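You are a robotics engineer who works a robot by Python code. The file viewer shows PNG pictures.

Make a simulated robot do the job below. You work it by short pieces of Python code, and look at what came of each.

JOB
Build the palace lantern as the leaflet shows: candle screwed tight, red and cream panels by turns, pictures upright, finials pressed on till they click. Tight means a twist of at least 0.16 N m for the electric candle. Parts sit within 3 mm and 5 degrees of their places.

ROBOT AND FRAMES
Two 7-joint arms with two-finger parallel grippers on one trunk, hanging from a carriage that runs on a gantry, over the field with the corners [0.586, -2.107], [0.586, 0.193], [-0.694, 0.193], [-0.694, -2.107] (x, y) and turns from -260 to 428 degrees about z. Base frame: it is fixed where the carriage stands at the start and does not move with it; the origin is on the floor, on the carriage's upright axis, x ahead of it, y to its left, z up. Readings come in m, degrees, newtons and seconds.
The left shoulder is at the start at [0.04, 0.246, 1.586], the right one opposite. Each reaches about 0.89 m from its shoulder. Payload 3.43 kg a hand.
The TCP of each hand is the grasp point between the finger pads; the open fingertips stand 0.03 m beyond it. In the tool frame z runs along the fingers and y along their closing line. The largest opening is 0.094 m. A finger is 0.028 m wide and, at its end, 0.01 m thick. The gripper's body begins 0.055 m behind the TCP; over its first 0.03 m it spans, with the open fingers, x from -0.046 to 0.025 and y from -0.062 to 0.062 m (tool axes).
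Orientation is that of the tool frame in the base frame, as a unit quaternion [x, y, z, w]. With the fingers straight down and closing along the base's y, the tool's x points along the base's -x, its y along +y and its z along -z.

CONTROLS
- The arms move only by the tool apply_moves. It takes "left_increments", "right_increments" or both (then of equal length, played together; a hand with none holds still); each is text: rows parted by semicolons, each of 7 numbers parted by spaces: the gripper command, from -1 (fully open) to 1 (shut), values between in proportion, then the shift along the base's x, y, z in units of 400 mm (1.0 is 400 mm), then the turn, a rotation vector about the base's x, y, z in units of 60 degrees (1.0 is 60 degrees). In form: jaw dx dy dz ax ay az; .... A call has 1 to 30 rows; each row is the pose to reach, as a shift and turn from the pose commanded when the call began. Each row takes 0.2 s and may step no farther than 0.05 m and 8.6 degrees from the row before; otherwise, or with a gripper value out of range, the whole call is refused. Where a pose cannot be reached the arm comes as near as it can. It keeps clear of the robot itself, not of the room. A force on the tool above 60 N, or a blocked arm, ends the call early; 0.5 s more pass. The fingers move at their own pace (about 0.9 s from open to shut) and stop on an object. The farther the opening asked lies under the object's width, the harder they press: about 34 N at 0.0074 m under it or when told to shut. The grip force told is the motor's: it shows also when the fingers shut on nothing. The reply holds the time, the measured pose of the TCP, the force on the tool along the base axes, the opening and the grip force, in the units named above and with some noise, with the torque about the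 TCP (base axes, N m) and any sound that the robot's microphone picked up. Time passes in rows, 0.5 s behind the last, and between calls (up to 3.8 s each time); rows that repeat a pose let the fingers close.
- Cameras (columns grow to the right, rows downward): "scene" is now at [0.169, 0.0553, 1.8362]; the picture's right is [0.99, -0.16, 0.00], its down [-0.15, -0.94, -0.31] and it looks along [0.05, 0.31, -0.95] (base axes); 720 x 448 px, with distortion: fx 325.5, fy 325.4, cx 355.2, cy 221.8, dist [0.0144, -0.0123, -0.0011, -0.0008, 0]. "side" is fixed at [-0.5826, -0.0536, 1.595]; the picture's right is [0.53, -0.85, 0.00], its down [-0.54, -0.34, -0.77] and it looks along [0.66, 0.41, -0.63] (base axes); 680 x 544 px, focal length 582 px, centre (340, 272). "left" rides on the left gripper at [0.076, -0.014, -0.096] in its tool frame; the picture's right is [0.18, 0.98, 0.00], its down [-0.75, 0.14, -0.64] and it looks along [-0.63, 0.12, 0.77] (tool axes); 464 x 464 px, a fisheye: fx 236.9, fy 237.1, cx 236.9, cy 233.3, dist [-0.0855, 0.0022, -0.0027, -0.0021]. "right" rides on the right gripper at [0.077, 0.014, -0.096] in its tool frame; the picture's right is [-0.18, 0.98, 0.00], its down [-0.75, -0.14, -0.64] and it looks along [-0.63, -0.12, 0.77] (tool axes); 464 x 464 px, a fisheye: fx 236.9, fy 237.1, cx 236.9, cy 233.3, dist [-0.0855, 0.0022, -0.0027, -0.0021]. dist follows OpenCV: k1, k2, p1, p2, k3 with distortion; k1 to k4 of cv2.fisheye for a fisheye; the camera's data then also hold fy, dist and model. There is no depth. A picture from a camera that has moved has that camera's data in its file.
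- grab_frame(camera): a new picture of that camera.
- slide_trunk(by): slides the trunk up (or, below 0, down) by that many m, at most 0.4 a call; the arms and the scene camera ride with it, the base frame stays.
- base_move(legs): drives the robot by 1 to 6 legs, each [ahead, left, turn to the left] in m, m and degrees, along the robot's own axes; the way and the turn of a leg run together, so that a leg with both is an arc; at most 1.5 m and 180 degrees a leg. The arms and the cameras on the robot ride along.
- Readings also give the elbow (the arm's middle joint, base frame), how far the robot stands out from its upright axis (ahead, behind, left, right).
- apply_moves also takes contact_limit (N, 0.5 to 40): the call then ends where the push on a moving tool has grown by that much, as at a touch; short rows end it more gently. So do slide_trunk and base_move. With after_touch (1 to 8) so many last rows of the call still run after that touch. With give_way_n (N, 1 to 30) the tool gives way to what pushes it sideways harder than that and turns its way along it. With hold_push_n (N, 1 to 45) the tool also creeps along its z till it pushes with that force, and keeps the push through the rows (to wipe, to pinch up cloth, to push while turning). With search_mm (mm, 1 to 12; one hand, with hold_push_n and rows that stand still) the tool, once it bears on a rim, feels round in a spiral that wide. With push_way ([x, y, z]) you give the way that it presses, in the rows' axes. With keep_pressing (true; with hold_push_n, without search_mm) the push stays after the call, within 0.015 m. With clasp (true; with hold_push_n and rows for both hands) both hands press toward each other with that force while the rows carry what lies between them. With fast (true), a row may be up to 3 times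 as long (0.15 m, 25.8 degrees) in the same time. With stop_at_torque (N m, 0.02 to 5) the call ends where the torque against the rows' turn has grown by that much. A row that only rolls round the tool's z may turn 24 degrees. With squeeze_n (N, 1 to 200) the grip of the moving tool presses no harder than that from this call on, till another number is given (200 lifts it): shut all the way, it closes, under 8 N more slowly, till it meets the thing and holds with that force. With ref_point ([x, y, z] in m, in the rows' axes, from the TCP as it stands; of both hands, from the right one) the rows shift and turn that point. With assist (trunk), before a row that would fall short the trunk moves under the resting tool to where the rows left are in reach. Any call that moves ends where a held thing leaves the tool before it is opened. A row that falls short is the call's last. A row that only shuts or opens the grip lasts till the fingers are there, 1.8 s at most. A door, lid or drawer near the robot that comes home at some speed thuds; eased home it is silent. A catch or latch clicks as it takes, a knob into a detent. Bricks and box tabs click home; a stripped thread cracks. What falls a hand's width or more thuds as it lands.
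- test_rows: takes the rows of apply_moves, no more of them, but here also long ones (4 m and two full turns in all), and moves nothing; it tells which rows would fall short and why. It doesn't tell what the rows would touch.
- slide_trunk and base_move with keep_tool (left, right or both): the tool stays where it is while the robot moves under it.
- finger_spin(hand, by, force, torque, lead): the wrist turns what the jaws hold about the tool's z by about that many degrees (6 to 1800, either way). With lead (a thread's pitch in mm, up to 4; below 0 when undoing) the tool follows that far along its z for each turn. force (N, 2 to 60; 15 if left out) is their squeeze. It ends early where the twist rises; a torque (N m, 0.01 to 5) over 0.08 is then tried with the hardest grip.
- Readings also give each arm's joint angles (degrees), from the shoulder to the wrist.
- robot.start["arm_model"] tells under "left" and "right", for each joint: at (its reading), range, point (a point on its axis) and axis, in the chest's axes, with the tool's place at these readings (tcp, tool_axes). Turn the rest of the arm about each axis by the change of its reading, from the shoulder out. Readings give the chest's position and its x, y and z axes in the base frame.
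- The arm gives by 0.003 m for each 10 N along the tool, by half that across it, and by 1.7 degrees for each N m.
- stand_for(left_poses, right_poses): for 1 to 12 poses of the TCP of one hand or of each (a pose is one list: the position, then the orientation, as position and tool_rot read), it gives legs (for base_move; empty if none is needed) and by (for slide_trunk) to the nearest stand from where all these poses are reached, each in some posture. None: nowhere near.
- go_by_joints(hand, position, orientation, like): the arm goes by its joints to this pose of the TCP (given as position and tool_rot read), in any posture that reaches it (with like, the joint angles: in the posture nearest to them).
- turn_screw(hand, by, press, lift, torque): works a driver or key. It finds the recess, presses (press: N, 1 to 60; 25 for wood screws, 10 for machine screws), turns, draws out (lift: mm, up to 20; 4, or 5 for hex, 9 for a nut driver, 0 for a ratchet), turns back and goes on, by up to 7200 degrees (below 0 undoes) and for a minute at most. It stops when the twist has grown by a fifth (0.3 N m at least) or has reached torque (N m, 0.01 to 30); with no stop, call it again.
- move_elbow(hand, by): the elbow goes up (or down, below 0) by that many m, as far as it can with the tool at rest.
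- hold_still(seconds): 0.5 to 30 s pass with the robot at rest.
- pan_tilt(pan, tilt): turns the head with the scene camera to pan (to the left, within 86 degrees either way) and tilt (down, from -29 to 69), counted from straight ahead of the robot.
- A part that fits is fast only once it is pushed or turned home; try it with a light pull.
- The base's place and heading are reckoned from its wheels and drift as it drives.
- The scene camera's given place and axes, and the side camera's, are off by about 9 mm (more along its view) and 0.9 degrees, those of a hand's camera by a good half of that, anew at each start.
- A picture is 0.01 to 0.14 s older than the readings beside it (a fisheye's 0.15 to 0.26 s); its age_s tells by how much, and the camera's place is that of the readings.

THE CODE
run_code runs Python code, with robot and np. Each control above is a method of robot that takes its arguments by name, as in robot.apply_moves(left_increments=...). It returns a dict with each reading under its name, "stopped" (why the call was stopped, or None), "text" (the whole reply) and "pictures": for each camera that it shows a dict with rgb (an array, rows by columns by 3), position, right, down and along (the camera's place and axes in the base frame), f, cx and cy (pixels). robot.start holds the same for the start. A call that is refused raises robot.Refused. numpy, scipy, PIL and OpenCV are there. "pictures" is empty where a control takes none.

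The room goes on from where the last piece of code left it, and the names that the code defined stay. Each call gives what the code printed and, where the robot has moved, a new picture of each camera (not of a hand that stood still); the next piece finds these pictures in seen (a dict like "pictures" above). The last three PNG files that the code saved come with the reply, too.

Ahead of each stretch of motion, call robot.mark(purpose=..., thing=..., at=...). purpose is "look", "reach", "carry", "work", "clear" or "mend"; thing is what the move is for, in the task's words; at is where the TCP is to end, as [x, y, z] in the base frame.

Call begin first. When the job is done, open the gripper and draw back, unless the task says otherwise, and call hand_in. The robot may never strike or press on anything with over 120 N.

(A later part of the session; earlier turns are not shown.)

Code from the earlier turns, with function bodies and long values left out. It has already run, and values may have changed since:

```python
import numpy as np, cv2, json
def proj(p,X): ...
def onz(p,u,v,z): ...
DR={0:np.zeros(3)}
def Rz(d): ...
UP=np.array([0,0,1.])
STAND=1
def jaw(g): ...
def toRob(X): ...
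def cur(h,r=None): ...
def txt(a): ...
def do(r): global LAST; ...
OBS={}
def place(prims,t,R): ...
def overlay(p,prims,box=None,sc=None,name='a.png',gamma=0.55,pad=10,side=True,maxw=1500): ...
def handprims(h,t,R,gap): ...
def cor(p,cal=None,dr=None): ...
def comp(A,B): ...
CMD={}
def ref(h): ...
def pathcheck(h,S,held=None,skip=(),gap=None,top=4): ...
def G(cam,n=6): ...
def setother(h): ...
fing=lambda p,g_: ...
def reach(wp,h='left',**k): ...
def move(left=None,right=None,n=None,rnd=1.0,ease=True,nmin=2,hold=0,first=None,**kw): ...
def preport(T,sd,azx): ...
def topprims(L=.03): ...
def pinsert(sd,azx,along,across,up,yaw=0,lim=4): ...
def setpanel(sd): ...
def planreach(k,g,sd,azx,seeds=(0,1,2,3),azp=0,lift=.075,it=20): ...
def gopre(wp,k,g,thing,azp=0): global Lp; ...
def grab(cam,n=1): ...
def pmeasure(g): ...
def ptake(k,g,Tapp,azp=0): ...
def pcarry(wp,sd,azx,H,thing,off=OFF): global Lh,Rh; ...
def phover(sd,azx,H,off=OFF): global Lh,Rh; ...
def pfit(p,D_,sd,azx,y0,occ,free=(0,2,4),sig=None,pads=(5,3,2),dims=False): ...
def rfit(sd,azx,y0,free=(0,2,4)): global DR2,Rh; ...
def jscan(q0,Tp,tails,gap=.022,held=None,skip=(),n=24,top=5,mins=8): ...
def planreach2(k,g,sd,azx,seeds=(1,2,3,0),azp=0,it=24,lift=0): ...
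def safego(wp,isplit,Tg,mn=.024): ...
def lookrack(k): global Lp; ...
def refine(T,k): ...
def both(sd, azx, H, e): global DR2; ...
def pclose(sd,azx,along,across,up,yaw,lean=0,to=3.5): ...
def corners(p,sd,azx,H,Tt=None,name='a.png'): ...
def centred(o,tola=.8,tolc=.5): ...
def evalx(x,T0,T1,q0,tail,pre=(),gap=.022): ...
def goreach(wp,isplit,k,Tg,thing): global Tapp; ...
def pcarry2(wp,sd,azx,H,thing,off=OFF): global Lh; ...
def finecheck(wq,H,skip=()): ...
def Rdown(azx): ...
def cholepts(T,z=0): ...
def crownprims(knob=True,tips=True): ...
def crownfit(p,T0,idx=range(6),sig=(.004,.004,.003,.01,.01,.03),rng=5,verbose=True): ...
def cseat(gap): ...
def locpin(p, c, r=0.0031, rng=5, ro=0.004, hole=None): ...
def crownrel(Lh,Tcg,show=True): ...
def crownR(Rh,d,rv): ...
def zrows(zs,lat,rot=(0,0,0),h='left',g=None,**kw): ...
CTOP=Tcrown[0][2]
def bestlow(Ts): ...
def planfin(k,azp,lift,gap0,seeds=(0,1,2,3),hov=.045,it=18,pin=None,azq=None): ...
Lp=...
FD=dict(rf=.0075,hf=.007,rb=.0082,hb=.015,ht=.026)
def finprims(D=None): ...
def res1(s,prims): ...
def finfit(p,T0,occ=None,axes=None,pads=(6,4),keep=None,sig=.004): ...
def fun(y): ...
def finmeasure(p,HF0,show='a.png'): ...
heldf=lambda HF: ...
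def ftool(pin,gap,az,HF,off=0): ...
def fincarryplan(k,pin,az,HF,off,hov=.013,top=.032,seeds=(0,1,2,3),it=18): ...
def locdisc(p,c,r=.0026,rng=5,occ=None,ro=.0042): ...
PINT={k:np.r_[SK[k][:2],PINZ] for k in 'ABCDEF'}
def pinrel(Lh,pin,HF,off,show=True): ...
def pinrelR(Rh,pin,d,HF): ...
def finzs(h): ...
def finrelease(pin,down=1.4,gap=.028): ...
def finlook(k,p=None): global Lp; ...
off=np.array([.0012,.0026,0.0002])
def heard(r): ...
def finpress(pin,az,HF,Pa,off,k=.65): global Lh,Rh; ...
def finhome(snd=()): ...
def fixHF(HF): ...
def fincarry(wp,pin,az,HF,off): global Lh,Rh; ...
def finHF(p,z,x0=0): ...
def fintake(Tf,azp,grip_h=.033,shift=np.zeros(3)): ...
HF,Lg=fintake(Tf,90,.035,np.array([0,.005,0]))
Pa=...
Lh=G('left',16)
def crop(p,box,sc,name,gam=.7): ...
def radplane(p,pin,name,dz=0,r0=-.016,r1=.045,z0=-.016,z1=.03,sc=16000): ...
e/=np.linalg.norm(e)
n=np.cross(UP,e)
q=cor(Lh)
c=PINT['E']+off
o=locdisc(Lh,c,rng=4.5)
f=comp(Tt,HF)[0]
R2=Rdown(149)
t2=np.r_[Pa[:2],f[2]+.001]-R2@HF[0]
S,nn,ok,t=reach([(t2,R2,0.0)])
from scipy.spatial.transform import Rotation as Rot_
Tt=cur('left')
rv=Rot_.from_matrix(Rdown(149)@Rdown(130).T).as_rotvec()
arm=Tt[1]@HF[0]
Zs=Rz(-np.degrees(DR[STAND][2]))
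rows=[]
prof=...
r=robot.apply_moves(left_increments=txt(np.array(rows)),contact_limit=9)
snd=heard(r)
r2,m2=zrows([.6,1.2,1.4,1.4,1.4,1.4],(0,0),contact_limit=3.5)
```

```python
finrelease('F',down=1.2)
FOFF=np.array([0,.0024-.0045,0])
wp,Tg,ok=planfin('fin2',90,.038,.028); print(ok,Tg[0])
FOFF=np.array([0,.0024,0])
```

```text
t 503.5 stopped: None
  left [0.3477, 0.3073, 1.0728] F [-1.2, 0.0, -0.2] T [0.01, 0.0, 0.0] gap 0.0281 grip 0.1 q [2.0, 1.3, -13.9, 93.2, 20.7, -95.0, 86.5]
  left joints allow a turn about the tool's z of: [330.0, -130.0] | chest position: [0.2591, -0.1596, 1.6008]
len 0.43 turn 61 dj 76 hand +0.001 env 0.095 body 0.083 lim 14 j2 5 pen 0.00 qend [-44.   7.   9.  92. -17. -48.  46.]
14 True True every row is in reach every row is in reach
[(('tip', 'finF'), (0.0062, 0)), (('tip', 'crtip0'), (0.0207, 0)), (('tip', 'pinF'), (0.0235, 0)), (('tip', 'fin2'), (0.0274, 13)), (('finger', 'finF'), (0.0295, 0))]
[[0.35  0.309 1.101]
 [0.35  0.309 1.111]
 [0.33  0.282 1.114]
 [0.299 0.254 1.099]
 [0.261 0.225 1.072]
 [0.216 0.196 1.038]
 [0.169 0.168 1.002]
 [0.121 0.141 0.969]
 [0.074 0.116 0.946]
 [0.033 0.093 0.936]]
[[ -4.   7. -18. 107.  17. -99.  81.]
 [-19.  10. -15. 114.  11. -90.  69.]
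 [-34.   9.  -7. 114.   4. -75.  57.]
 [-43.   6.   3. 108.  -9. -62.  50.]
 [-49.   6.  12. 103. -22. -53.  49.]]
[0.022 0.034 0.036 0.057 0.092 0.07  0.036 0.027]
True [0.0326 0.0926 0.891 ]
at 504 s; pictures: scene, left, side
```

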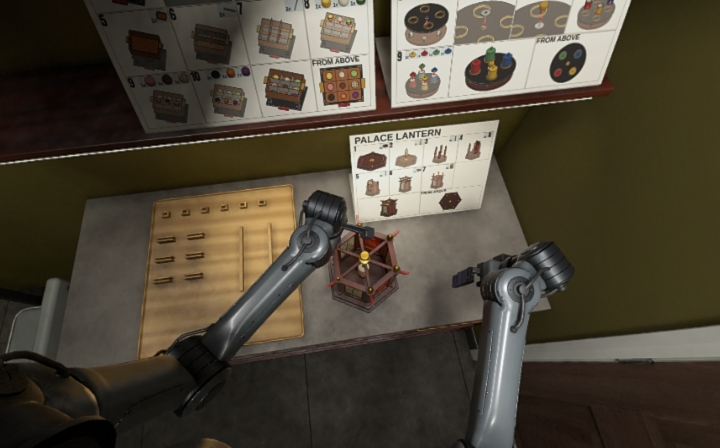

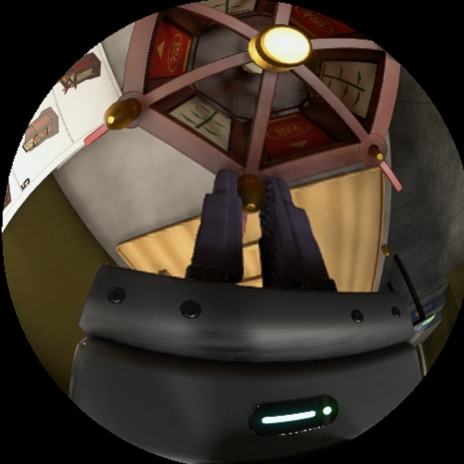

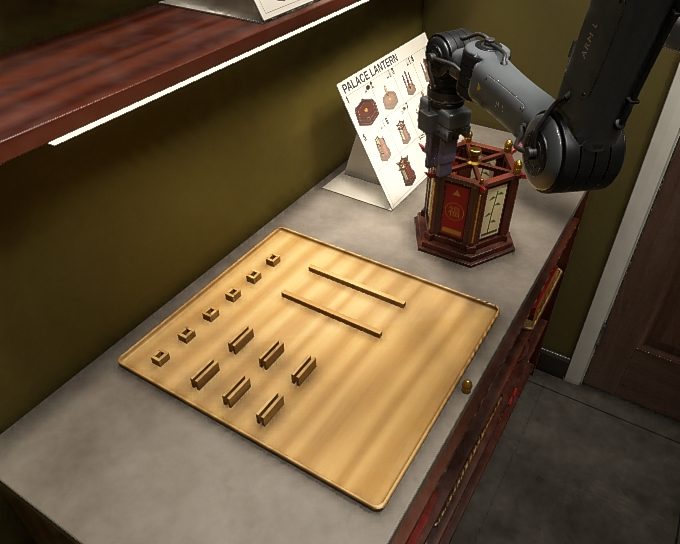

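```python
robot.mark(purpose='reach',thing='finial',at=[float(v) for v in toRob(Tg[0])])
move(wp)
Tf=finlook('fin2'); print(Tf[0])
tg=Tf[0]+UP*.035+np.array([0,-.0045,0])
u=proj(cor(Lp),Tf[0]+UP*.012)[0].astype(int)
overlay(Lp,[handprims('left',tg,Rdown(90),.026)[i] for i in(0,2)]+[('box',)+tuple(OBS['rimF'])],name='b.png',box=(u[0]-50,u[1]-40,u[0]+50,u[1]+40),sc=7)
print(OBS['rimF'])
```

```text
t 506.6 stopped: None
  left [0.0298, 0.0904, 0.9364] F [-0.9, 0.1, 0.1] T [0.01, -0.03, 0.0] gap 0.0344 grip 0.1 q [-48.9, 7.5, 11.0, 102.7, -21.6, -52.8, 49.6]
  left joints allow a turn about the tool's z of: [300.0, -40.0] | chest position: [0.2591, -0.1598, 1.5999]
  err mm [-1.2 -0.3  0.4] deg [ 0.08  0.24 -0.26]
apparent-model [-0.98  8.08] rms 0.067
[0.0316 0.1027 0.858 ]
(array([0.009 , 0.113 , 0.8595]), array([[1., 0., 0.],
       [0., 1., 0.],
       [0., 0., 1.]]), array([0.231 , 0.004 , 0.0095]))
at 507 s; pictures: scene, left, side, a.png, b.png
```

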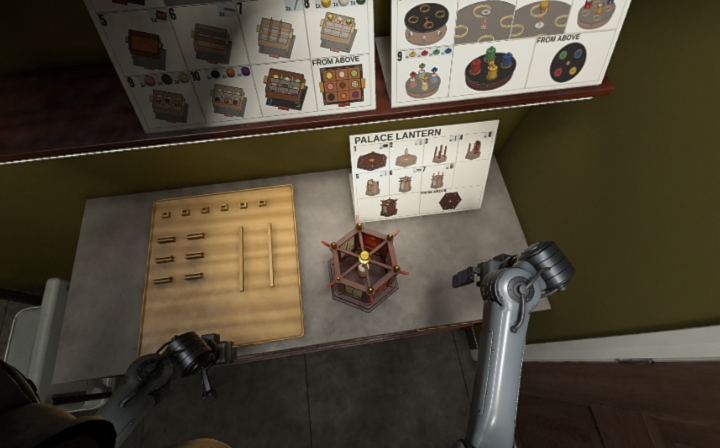

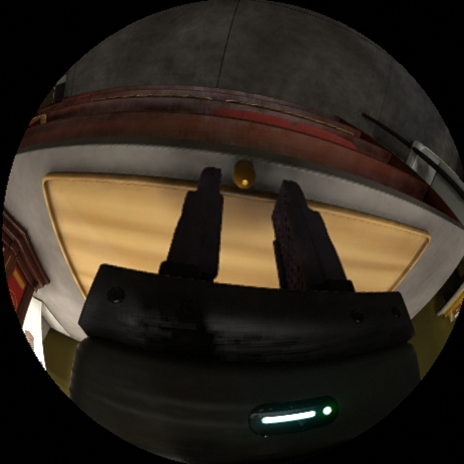

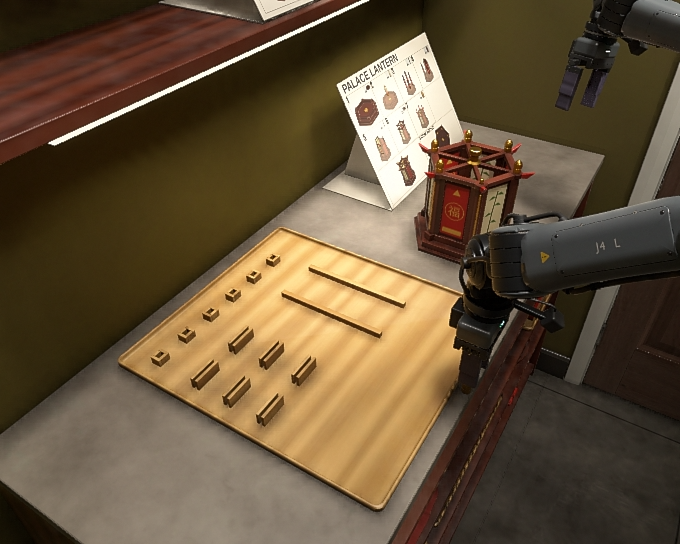

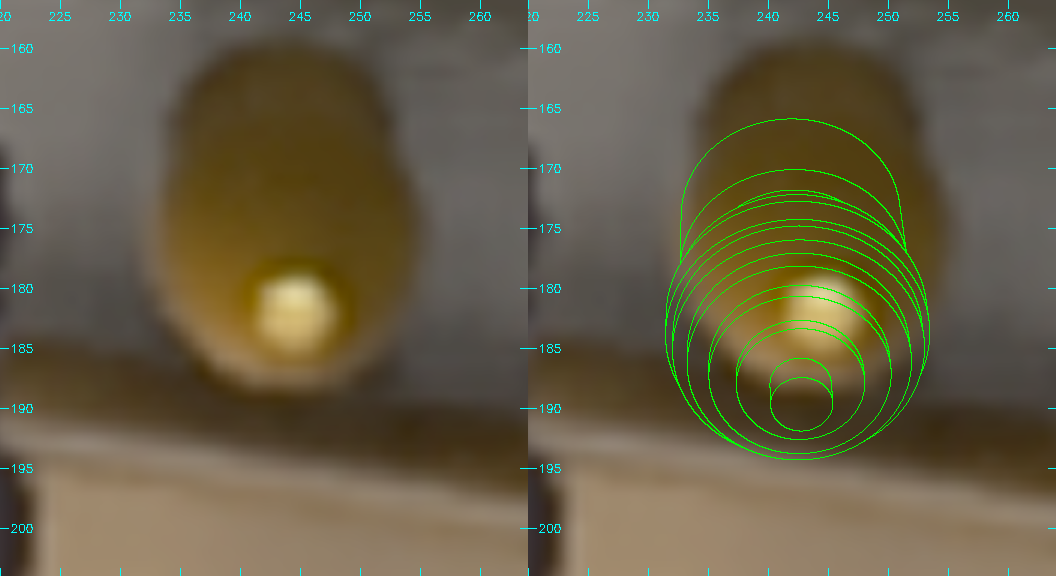

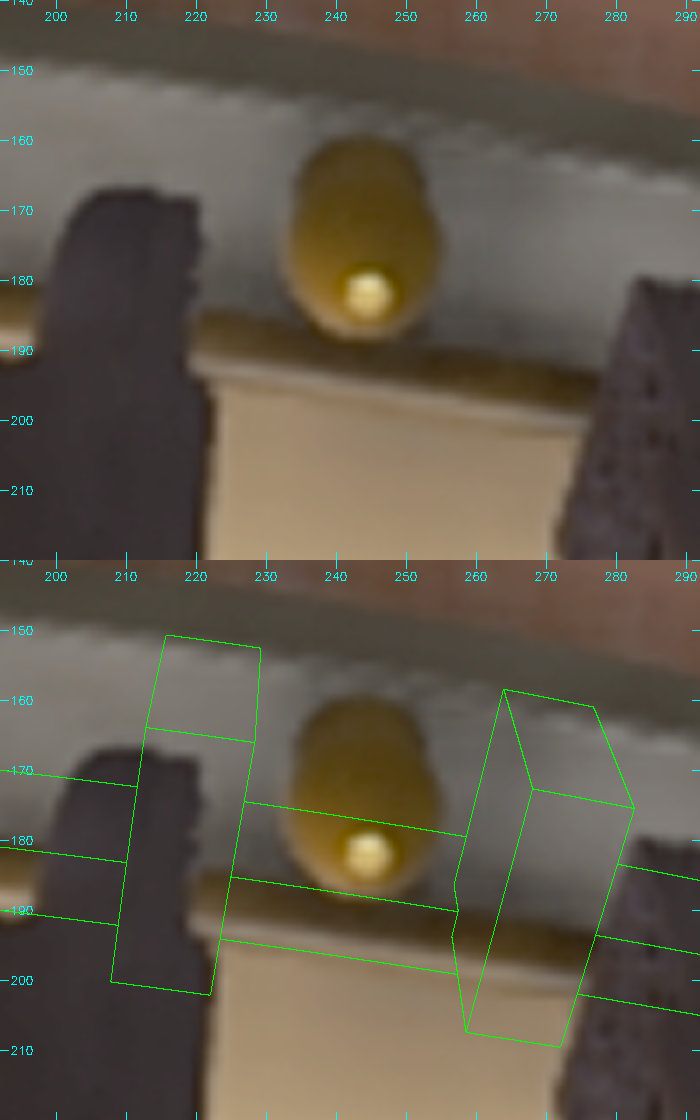

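```python
print(FD); q=cor(Lp)
c=onz(q,244.4,182.2,.858+FD['ht']-.001); print(c)
T0=(np.r_[c[:2],.858],np.eye(3))
T1,x,rms=finfit(Lp,T0,fing(Lp,.034)); print(T1[0],rms)
u=proj(q,T0[0]+UP*.012)[0].astype(int)
overlay(Lp,place(finprims(),*T0),name='a.png',box=(u[0]-22,u[1]-24,u[0]+22,u[1]+24),sc=12)
overlay(Lp,place(finprims(),*T1),name='b.png',box=(u[0]-22,u[1]-24,u[0]+22,u[1]+24),sc=12)
# rim top edges, table front edge
for uv in [(230,186),(230,193.5),(265,191),(265,198)]: print(uv,onz(q,*uv,.869).round(4),onz(q,*uv,.858).round(4))
print(onz(q,243,156,.858))
```

```text
{'rf': np.float64(0.007184639527935686), 'hf': np.float64(0.007893047484463636), 'rb': np.float64(0.008027587491914935), 'hb': np.float64(0.015456462881203708), 'ht': np.float64(0.025087008135809885)}
[0.0315 0.0972 0.8821]
[0.0316 0.0967 0.858 ] 0.05060888859301026
(230, 186) [0.0398 0.1091 0.869 ] [0.039  0.1151 0.858 ]
(230, 193.5) [0.0387 0.1157 0.869 ] [0.0379 0.1222 0.858 ]
(265, 191) [0.0126 0.1087 0.869 ] [0.0099 0.1147 0.858 ]
(265, 198) [0.0111 0.1149 0.869 ] [0.0083 0.1213 0.858 ]
[0.0336 0.0873 0.858 ]
at 507 s; pictures: a.png, b.png
```

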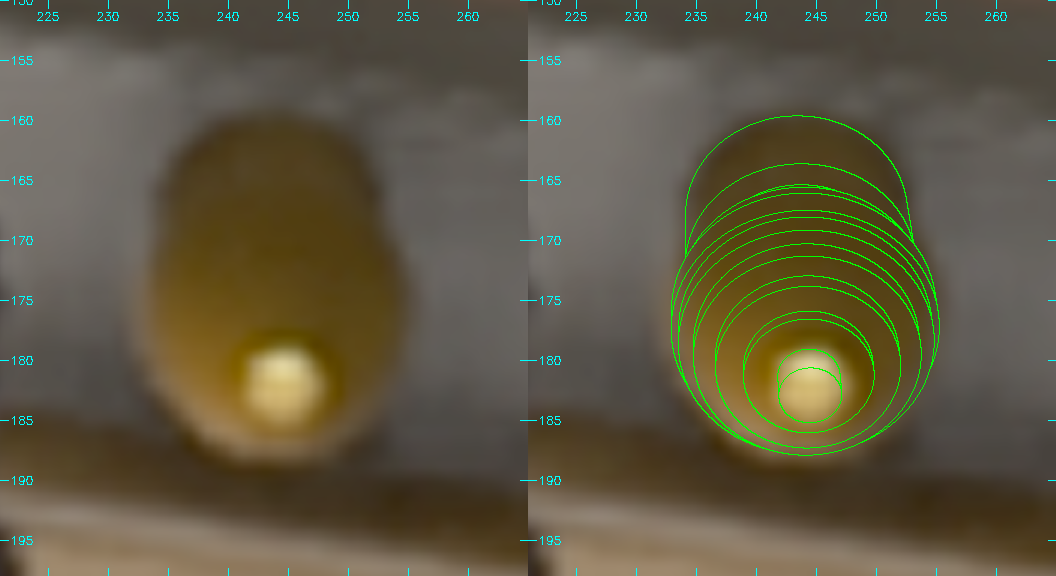

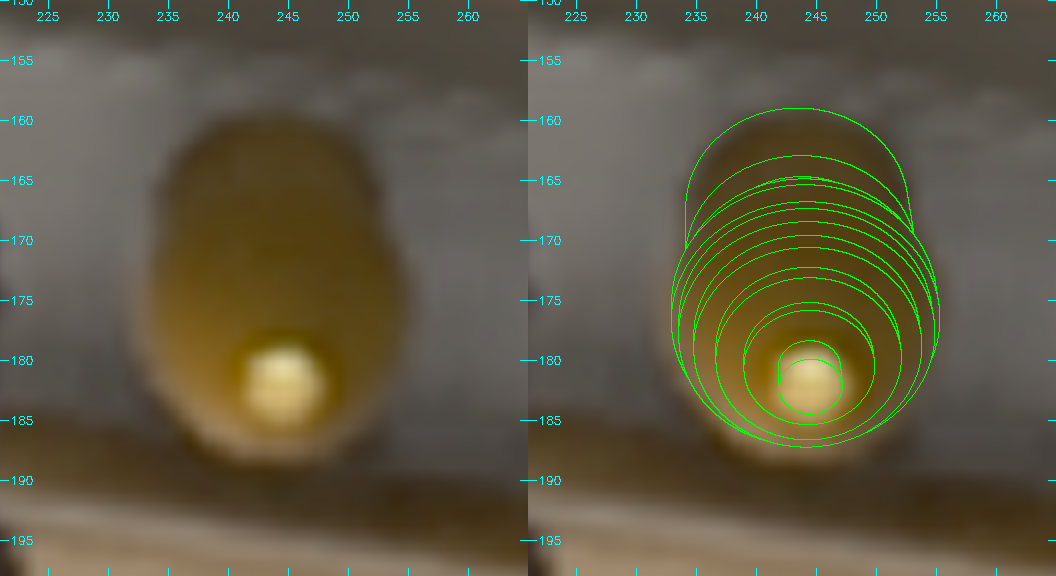

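```python
Tf=((T0[0]+T1[0])/2,np.eye(3))
HF,Lg=fintake(Tf,90,.035,np.array([0,-.004,0])); print(HF[0])
wp,ok=fincarryplan('fin2','E',31,HF,off); print(ok)
```

```text
t 508.4 stopped: None
  left [0.0306, 0.089, 0.8922] F [0.8, 0.2, -0.4] T [0.02, 0.05, -0.01] gap 0.0259 grip 0.1 q [-44.3, 8.7, 8.2, 92.9, -18.2, -47.6, 47.7]
  left joints allow a turn about the tool's z of: [330.0, -50.0] | chest position: [0.2594, -0.1595, 1.6001]
  err mm [ 0.4 -2.2 -0.8] deg [-0.   -0.32 -0.26]
t 509.4 stopped: None
  left [0.0298, 0.0906, 0.8913] F [0.4, 1.0, -0.1] T [0.01, -0.01, 0.0] gap 0.0155 grip 34.1 q [-44.3, 8.9, 8.0, 92.8, -18.1, -47.5, 47.9]
  left joints allow a turn about the tool's z of: [330.0, -50.0] | chest position: [0.2593, -0.1594, 1.6003]
disc [247.6 220.1] -0.55 -> [-3.49 -0.16]
[-0.0035 -0.      0.0341]
len 0.40 turn 62 dj 87 hand +0.001 env 0.155 body 0.040 lim 13 j2 3 pen 0.00 qend [ -8.   3. -19. 103.   4. -94.  -9.]
14 True True every row is in reach every row is in reach
[(('held', 'rimF'), (0.0129, 0)), (('held', 'pinE'), (0.014, 13)), (('tip', 'crtip1'), (0.0153, 13)), (('tip', 'rimF'), (0.0157, 0)), (('held', 'crtip1'), (0.0175, 13)), (('tip', 'pinE'), (0.0183, 13))]
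[[0.032 0.092 0.915]
 [0.032 0.092 0.923]
 [0.079 0.089 0.948]
 [0.122 0.097 0.977]
 [0.162 0.115 1.008]
 [0.2   0.138 1.038]
 [0.237 0.163 1.065]
 [0.274 0.188 1.088]
 [0.312 0.208 1.105]
 [0.351 0.221 1.113]
 [0.351 0.221 1.094]]
[[ -48.   18.  -10.  108.    2.  -55.   33.]
 [ -38.   28.  -28.  116.   20.  -68.   19.]
 [ -29.   25.  -28.  120.   15.  -82.   12.]
 [ -19.   13.  -22.  118.    9.  -94.    2.]
 [  -7.    4.  -20.  110.    4. -102.   -9.]]
[0.189 0.155 0.122 0.094 0.069 0.027 0.021 0.033]
True
at 509 s; pictures: scene, left, side, c.png
```

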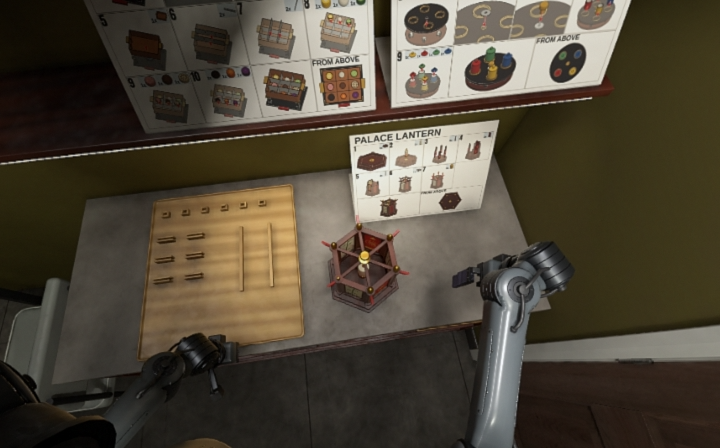

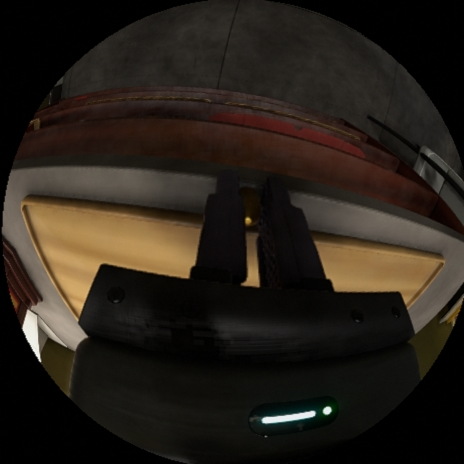

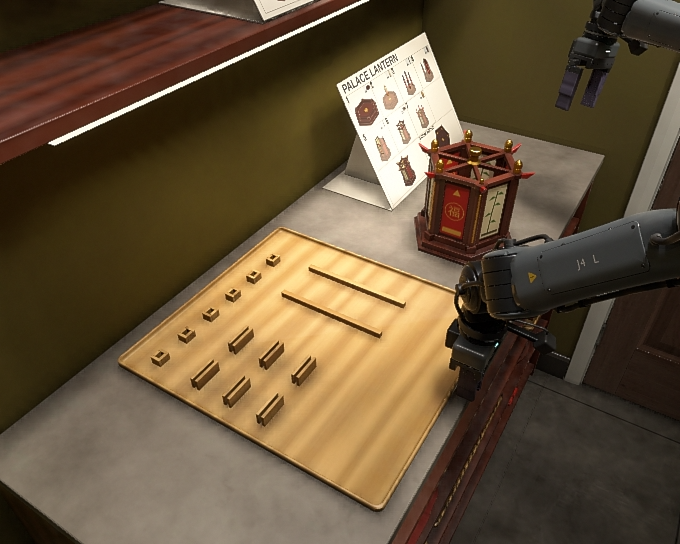

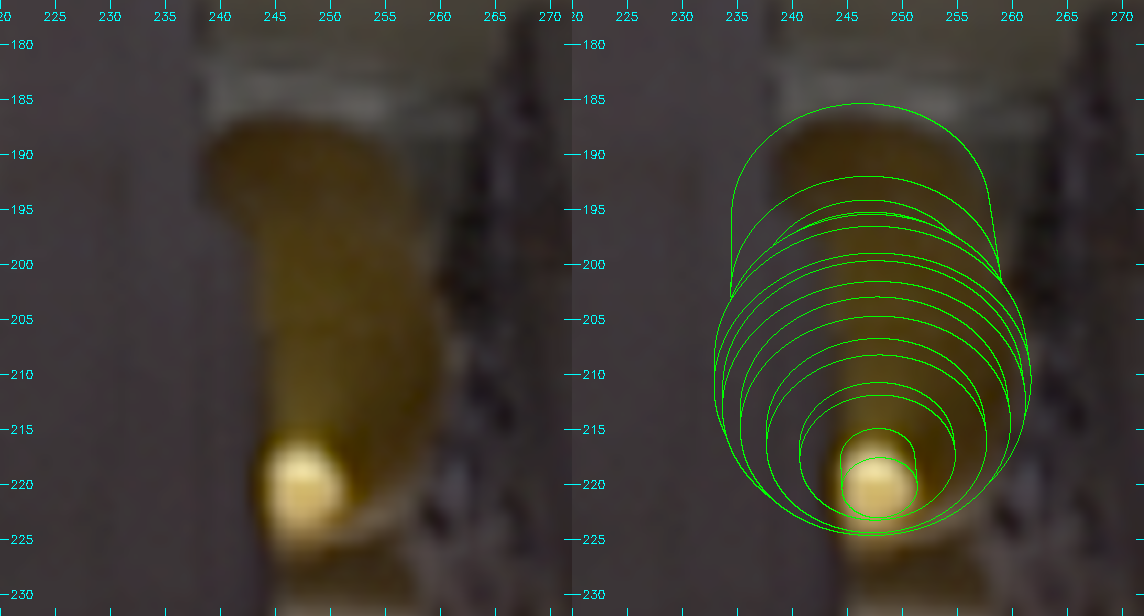

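```python
d,Pa=fincarry(wp,'E',31,HF,off)
```

```text
t 513.0 stopped: None
  left [0.3496, 0.2202, 1.0931] F [-0.4, -0.8, -0.4] T [0.0, -0.01, -0.01] gap 0.0155 grip 34.1 q [-7.9, 3.4, -19.2, 107.0, 1.6, -98.4, -6.8]
  left joints allow a turn about the tool's z of: [160.0, -220.0] | chest position: [0.2593, -0.1594, 1.6003]
  err mm [ 0.7  0.4 -1.2] deg [0.3  0.2  0.11]
{'E': ([242.7, 183.9], np.float64(-0.54))}
lantern shift [1.63 0.7  0.16] yaw 0.03 res [0.02 0.01]
pin apparent-model [1.66 0.64 0.16] | finial foot - pin top: world [ 0.15  2.52 11.82] tool xy [-1.43  2.15]
at 513 s; pictures: scene, left, side, a.png
```

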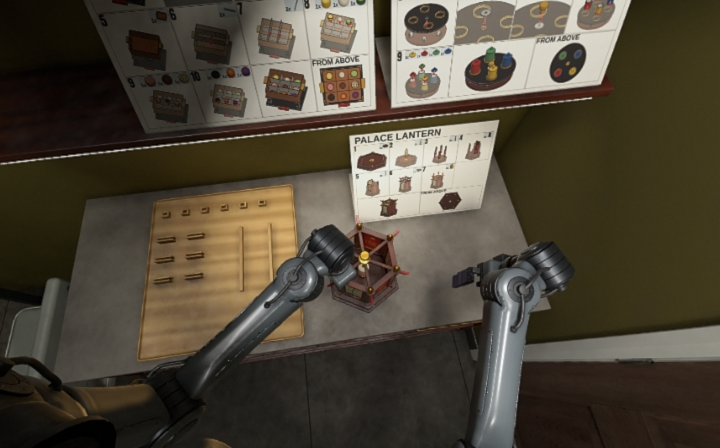

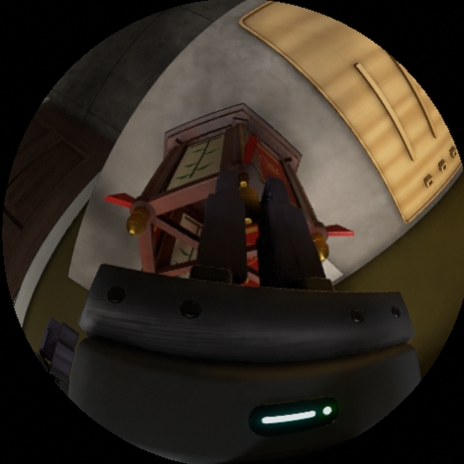

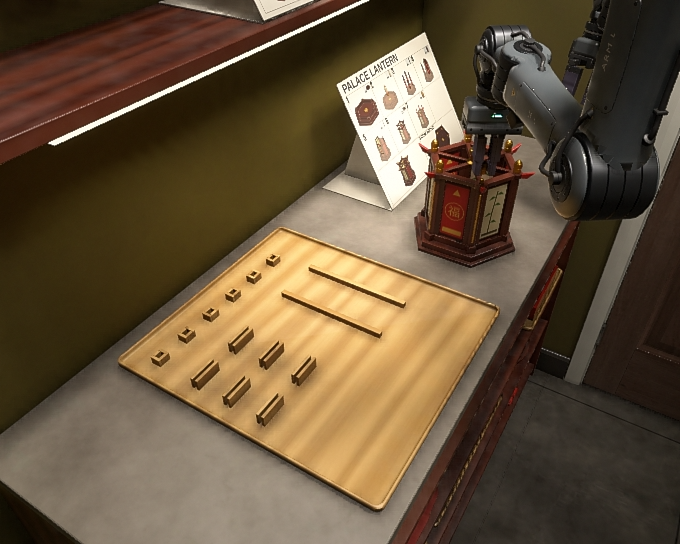

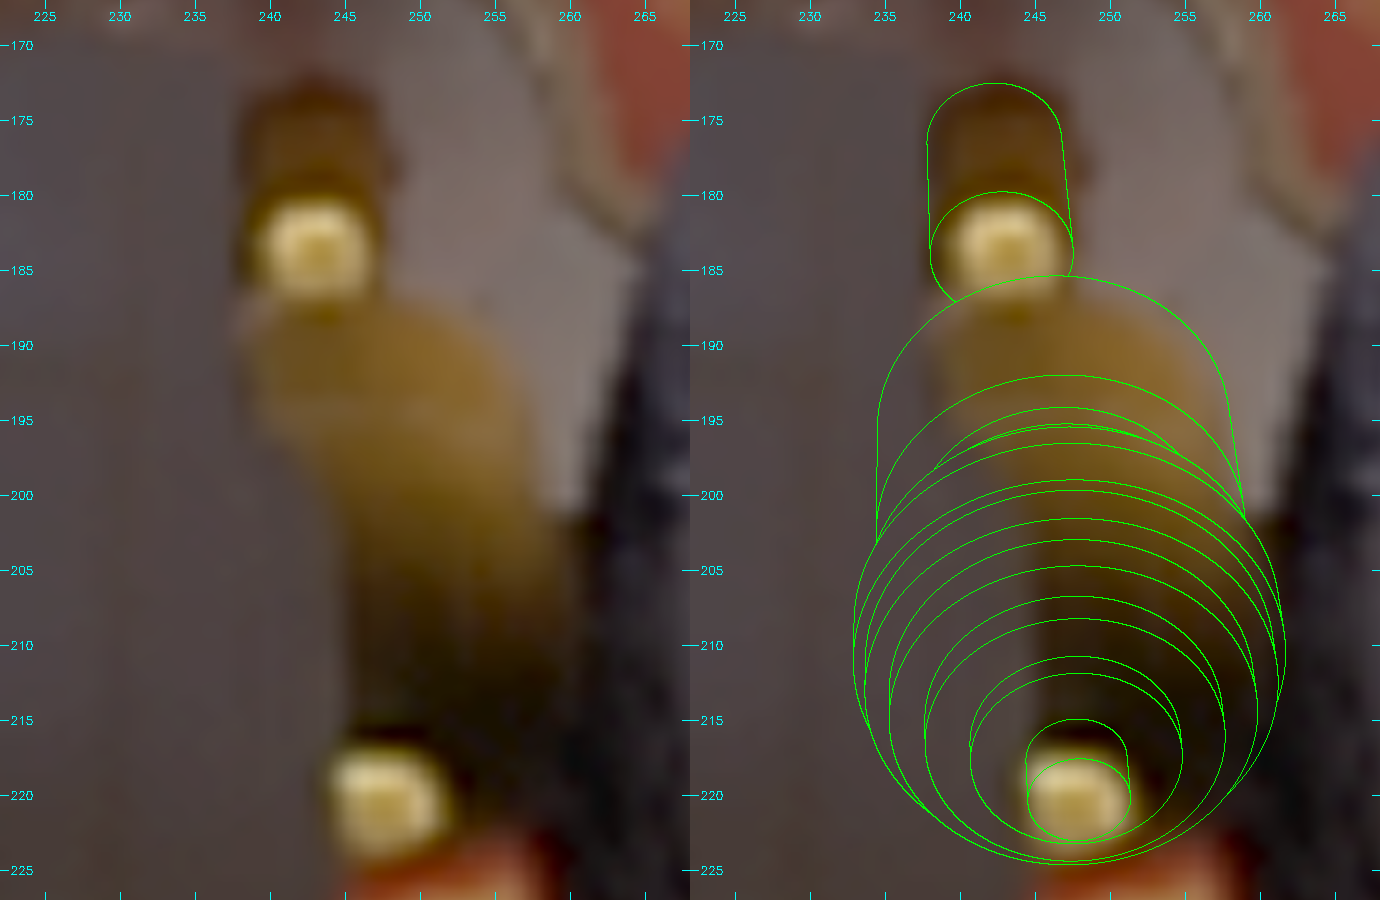

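```python
ok=finpress('E',31,HF,Pa,off,k=.85); print(ok); print((comp(cur('left'),HF)[0]-Pa)*1000)
```

```text
offset [ 0.15  2.52 11.82]
t 517.3 stopped: stopped in row 19 (left hand): the force on the tool changed by as much as was asked; the commanded pose now lies on the row's line, as far along as the tool got
  left [0.349, 0.2184, 1.0738] F [0.1, 0.3, -0.1] T [-0.02, -0.05, 0.0] gap 0.0155 grip 34.4 q [-8.2, 3.4, -19.4, 104.1, 1.6, -95.1, -6.7]
  left joints allow a turn about the tool's z of: [190.0, -230.0] | chest position: [0.2593, -0.1594, 1.6003] | heard: snap
  moved mm [ -0.6  -1.8 -19.3]
below pin top 7.5 ['heard: snap']
t 519.4 stopped: stopped in row 8 (left hand): the force on the tool changed by as much as was asked; the commanded pose now lies on the row's line, as far along as the tool got
  left [0.3495, 0.218, 1.0736] F [-0.2, -0.6, 0.5] T [0.07, 0.04, 0.01] gap 0.0155 grip 33.9 q [-8.1, 3.6, -19.7, 104.1, 1.7, -95.1, -6.4]
  left joints allow a turn about the tool's z of: [190.0, -230.0] | chest position: [0.2593, -0.1594, 1.6002]
  moved mm [ 0.5 -0.4 -0.2]
['heard: snap']
t 520.7 stopped: None
  left [0.3495, 0.2175, 1.0742] F [0.0, 0.1, -1.8] T [0.01, 0.03, -0.01] gap 0.0155 grip 33.8 q [-8.2, 3.2, -19.1, 104.1, 1.4, -95.5, -7.2]
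  left joints allow a turn about the tool's z of: [190.0, -230.0] | chest position: [0.2593, -0.1594, 1.6003]
  moved mm [-0.  -0.5  0.6]
pull [0.13, 0.46, -1.62]
True
[ 0.0128 -0.2866 -7.0914]
at 521 s; pictures: scene, left, side
```

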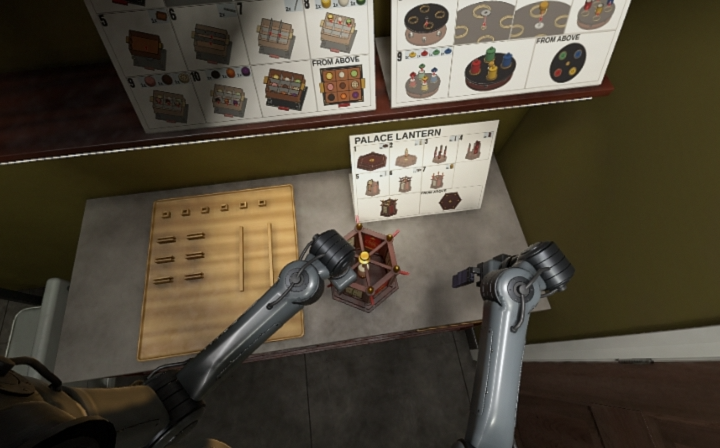

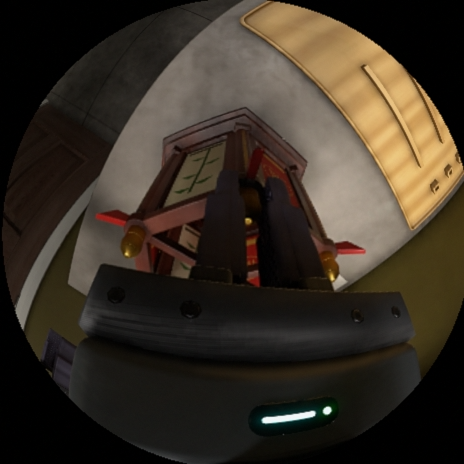

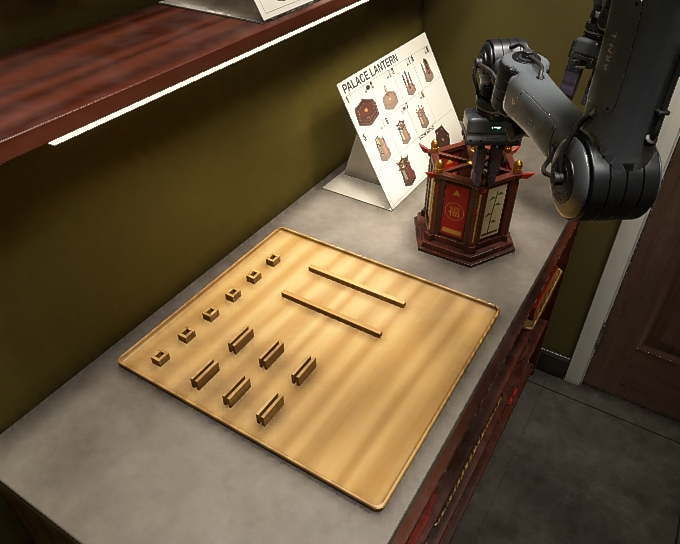

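```python
finrelease('E',down=1.2)
t1,R1=ref('left'); setother('left')
Re=Rot_.from_rotvec(np.radians(12)*np.array([np.sin(np.radians(31)),-np.cos(np.radians(31)),0])).as_matrix()@R1
print(Re[:,2])
tE=np.array([.255,.175,1.16])
wp=[(t1+UP*.03,R1,.028),(t1+UP*.048,R1,.034),(tE,Re,.094)]
S,nn,ok,t=reach(wp); print(nn,ok,t[:300]); pathcheck('left',S,gap=.034,top=6)
```

```text
t 521.6 stopped: None
  left [0.3488, 0.2184, 1.0737] F [0.6, 0.2, 0.4] T [0.04, -0.02, -0.01] gap 0.0283 grip 0.1 q [-8.2, 3.1, -19.0, 104.0, 1.3, -95.4, -7.3]
  left joints allow a turn about the tool's z of: [190.0, -230.0] | chest position: [0.2593, -0.1594, 1.6003]
[ 0.1739  0.108  -0.9788]
6 False left hand would fall short: row 2 (row 2: the arm would meet the robot's body; short by 0.008 m and 0.0 degrees; another posture of the arm reaches the last pose; with assist the robot looks for a place from which the rows are in reach)
[(('tip', 'finE'), (0.0077, 0)), (('tip', 'crtip1'), (0.0229, 0)), (('tip', 'pinE'), (0.0252, 0)), (('finger', 'finE'), (0.031, 0)), (('tip', 'crown1'), (0.0321, 0)), (('tip', 'crown0'), (0.0322, 0))]
at 522 s; pictures: scene, left, side
```

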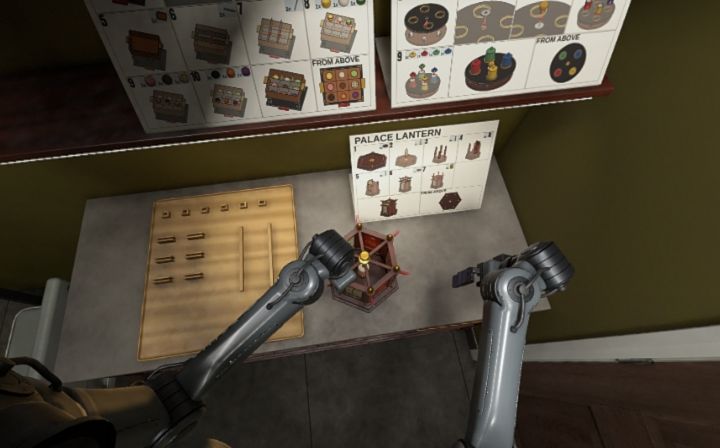

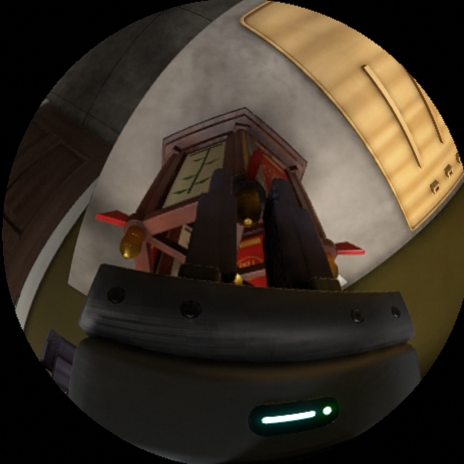

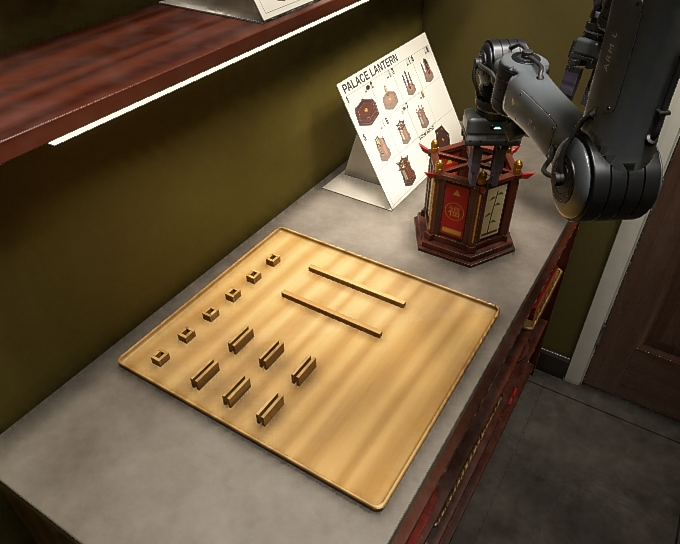

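```python
ax=np.array([np.sin(np.radians(31)),-np.cos(np.radians(31)),0]); out=-np.array([np.cos(np.radians(31)),np.sin(np.radians(31)),0])
Rl=lambda a:Rot_.from_rotvec(np.radians(a)*ax).as_matrix()@R1
for tE,a in [((.245,.18,1.14),20),((.245,.19,1.125),20),((.23,.19,1.11),24)]:
    wp=[(t1+UP*.024,R1,.028),(t1+UP*.04+out*.008,Rl(3),.034),(np.array(tE),Rl(a),.094)]
    S,nn,ok,t=reach(wp,nmin=8); print(tE,nn,ok,t[:200]); pathcheck('left',S,gap=.05,top=4)
    if ok: break
print(S[ 'left'][0].round(3), S['left'][2].round(3))
```

```text
(0.245, 0.18, 1.14) 8 False left hand would fall short: row 6, 7, 8 (row 6: the arm would meet the robot's body; short by 0.008 m and 1.0 degrees; another posture of the arm reaches the last pose; with assist the robot looks for
[(('tip', 'finE'), (0.013, 0)), (('tip', 'crown1'), (0.0222, 0)), (('tip', 'crown0'), (0.0224, 0)), (('tip', 'crtip1'), (0.0233, 0))]
(0.245, 0.19, 1.125) 8 True every row is in reach
[(('tip', 'finE'), (0.013, 0)), (('tip', 'crown1'), (0.0217, 0)), (('tip', 'crown0'), (0.0218, 0)), (('tip', 'crtip1'), (0.0231, 0))]
[[0.351 0.22  1.088]
 [0.341 0.216 1.108]
 [0.32  0.21  1.116]
 [0.295 0.203 1.119]
 [0.27  0.196 1.122]
 [0.252 0.192 1.124]
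 [0.246 0.19  1.125]
 [0.245 0.19  1.125]] [0.028 0.033 0.048 0.064 0.079 0.09  0.093 0.094]
at 522 s; pictures: scene, side
```

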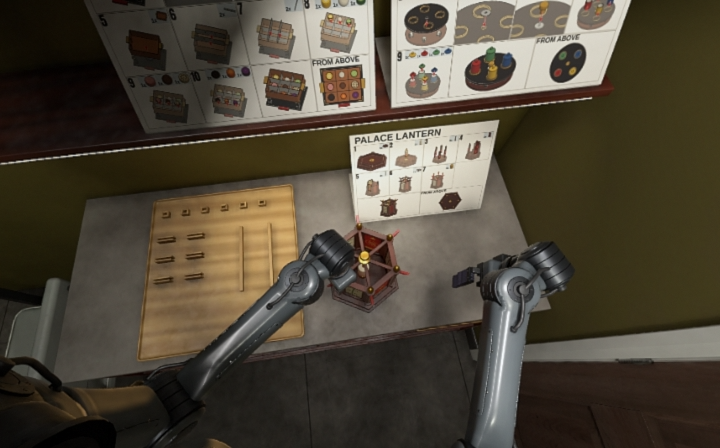

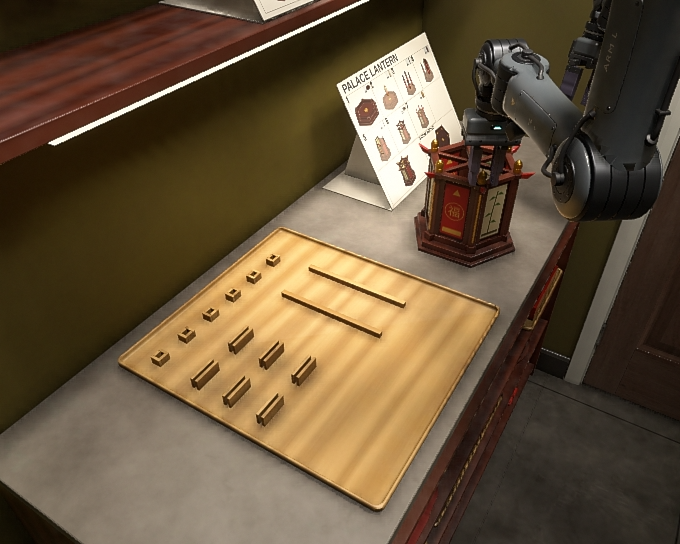

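```python
robot.mark(purpose='clear',thing='palace lantern',at=[float(v) for v in toRob(np.array(tE))])
move(wp,nmin=9)
Lh=G('left',16); Rh=G('right',16); Sh=G('side',16)
crop(Lh,(100,90,400,330),4,'a.png',.7); crop(Rh,(285,65,464,245),6,'b.png',.7); crop(Sh,(405,120,545,275),7,'c.png',.75)
```

```text
t 524.5 stopped: None
  left [0.2432, 0.1879, 1.1256] F [0.2, 0.8, -1.1] T [0.03, -0.02, -0.01] gap 0.094 grip 0.0 q [-32.1, -10.0, 14.6, 129.2, -54.3, -74.5, 12.2]
  left joints allow a turn about the tool's z of: [260.0, 0.0] | chest position: [0.2593, -0.1595, 1.6005]
  err mm [ 0.  -0.6  0.6] deg [-0.01  0.01  0.1 ]
at 525 s; pictures: scene, left, side, a.png, b.png, c.png
```

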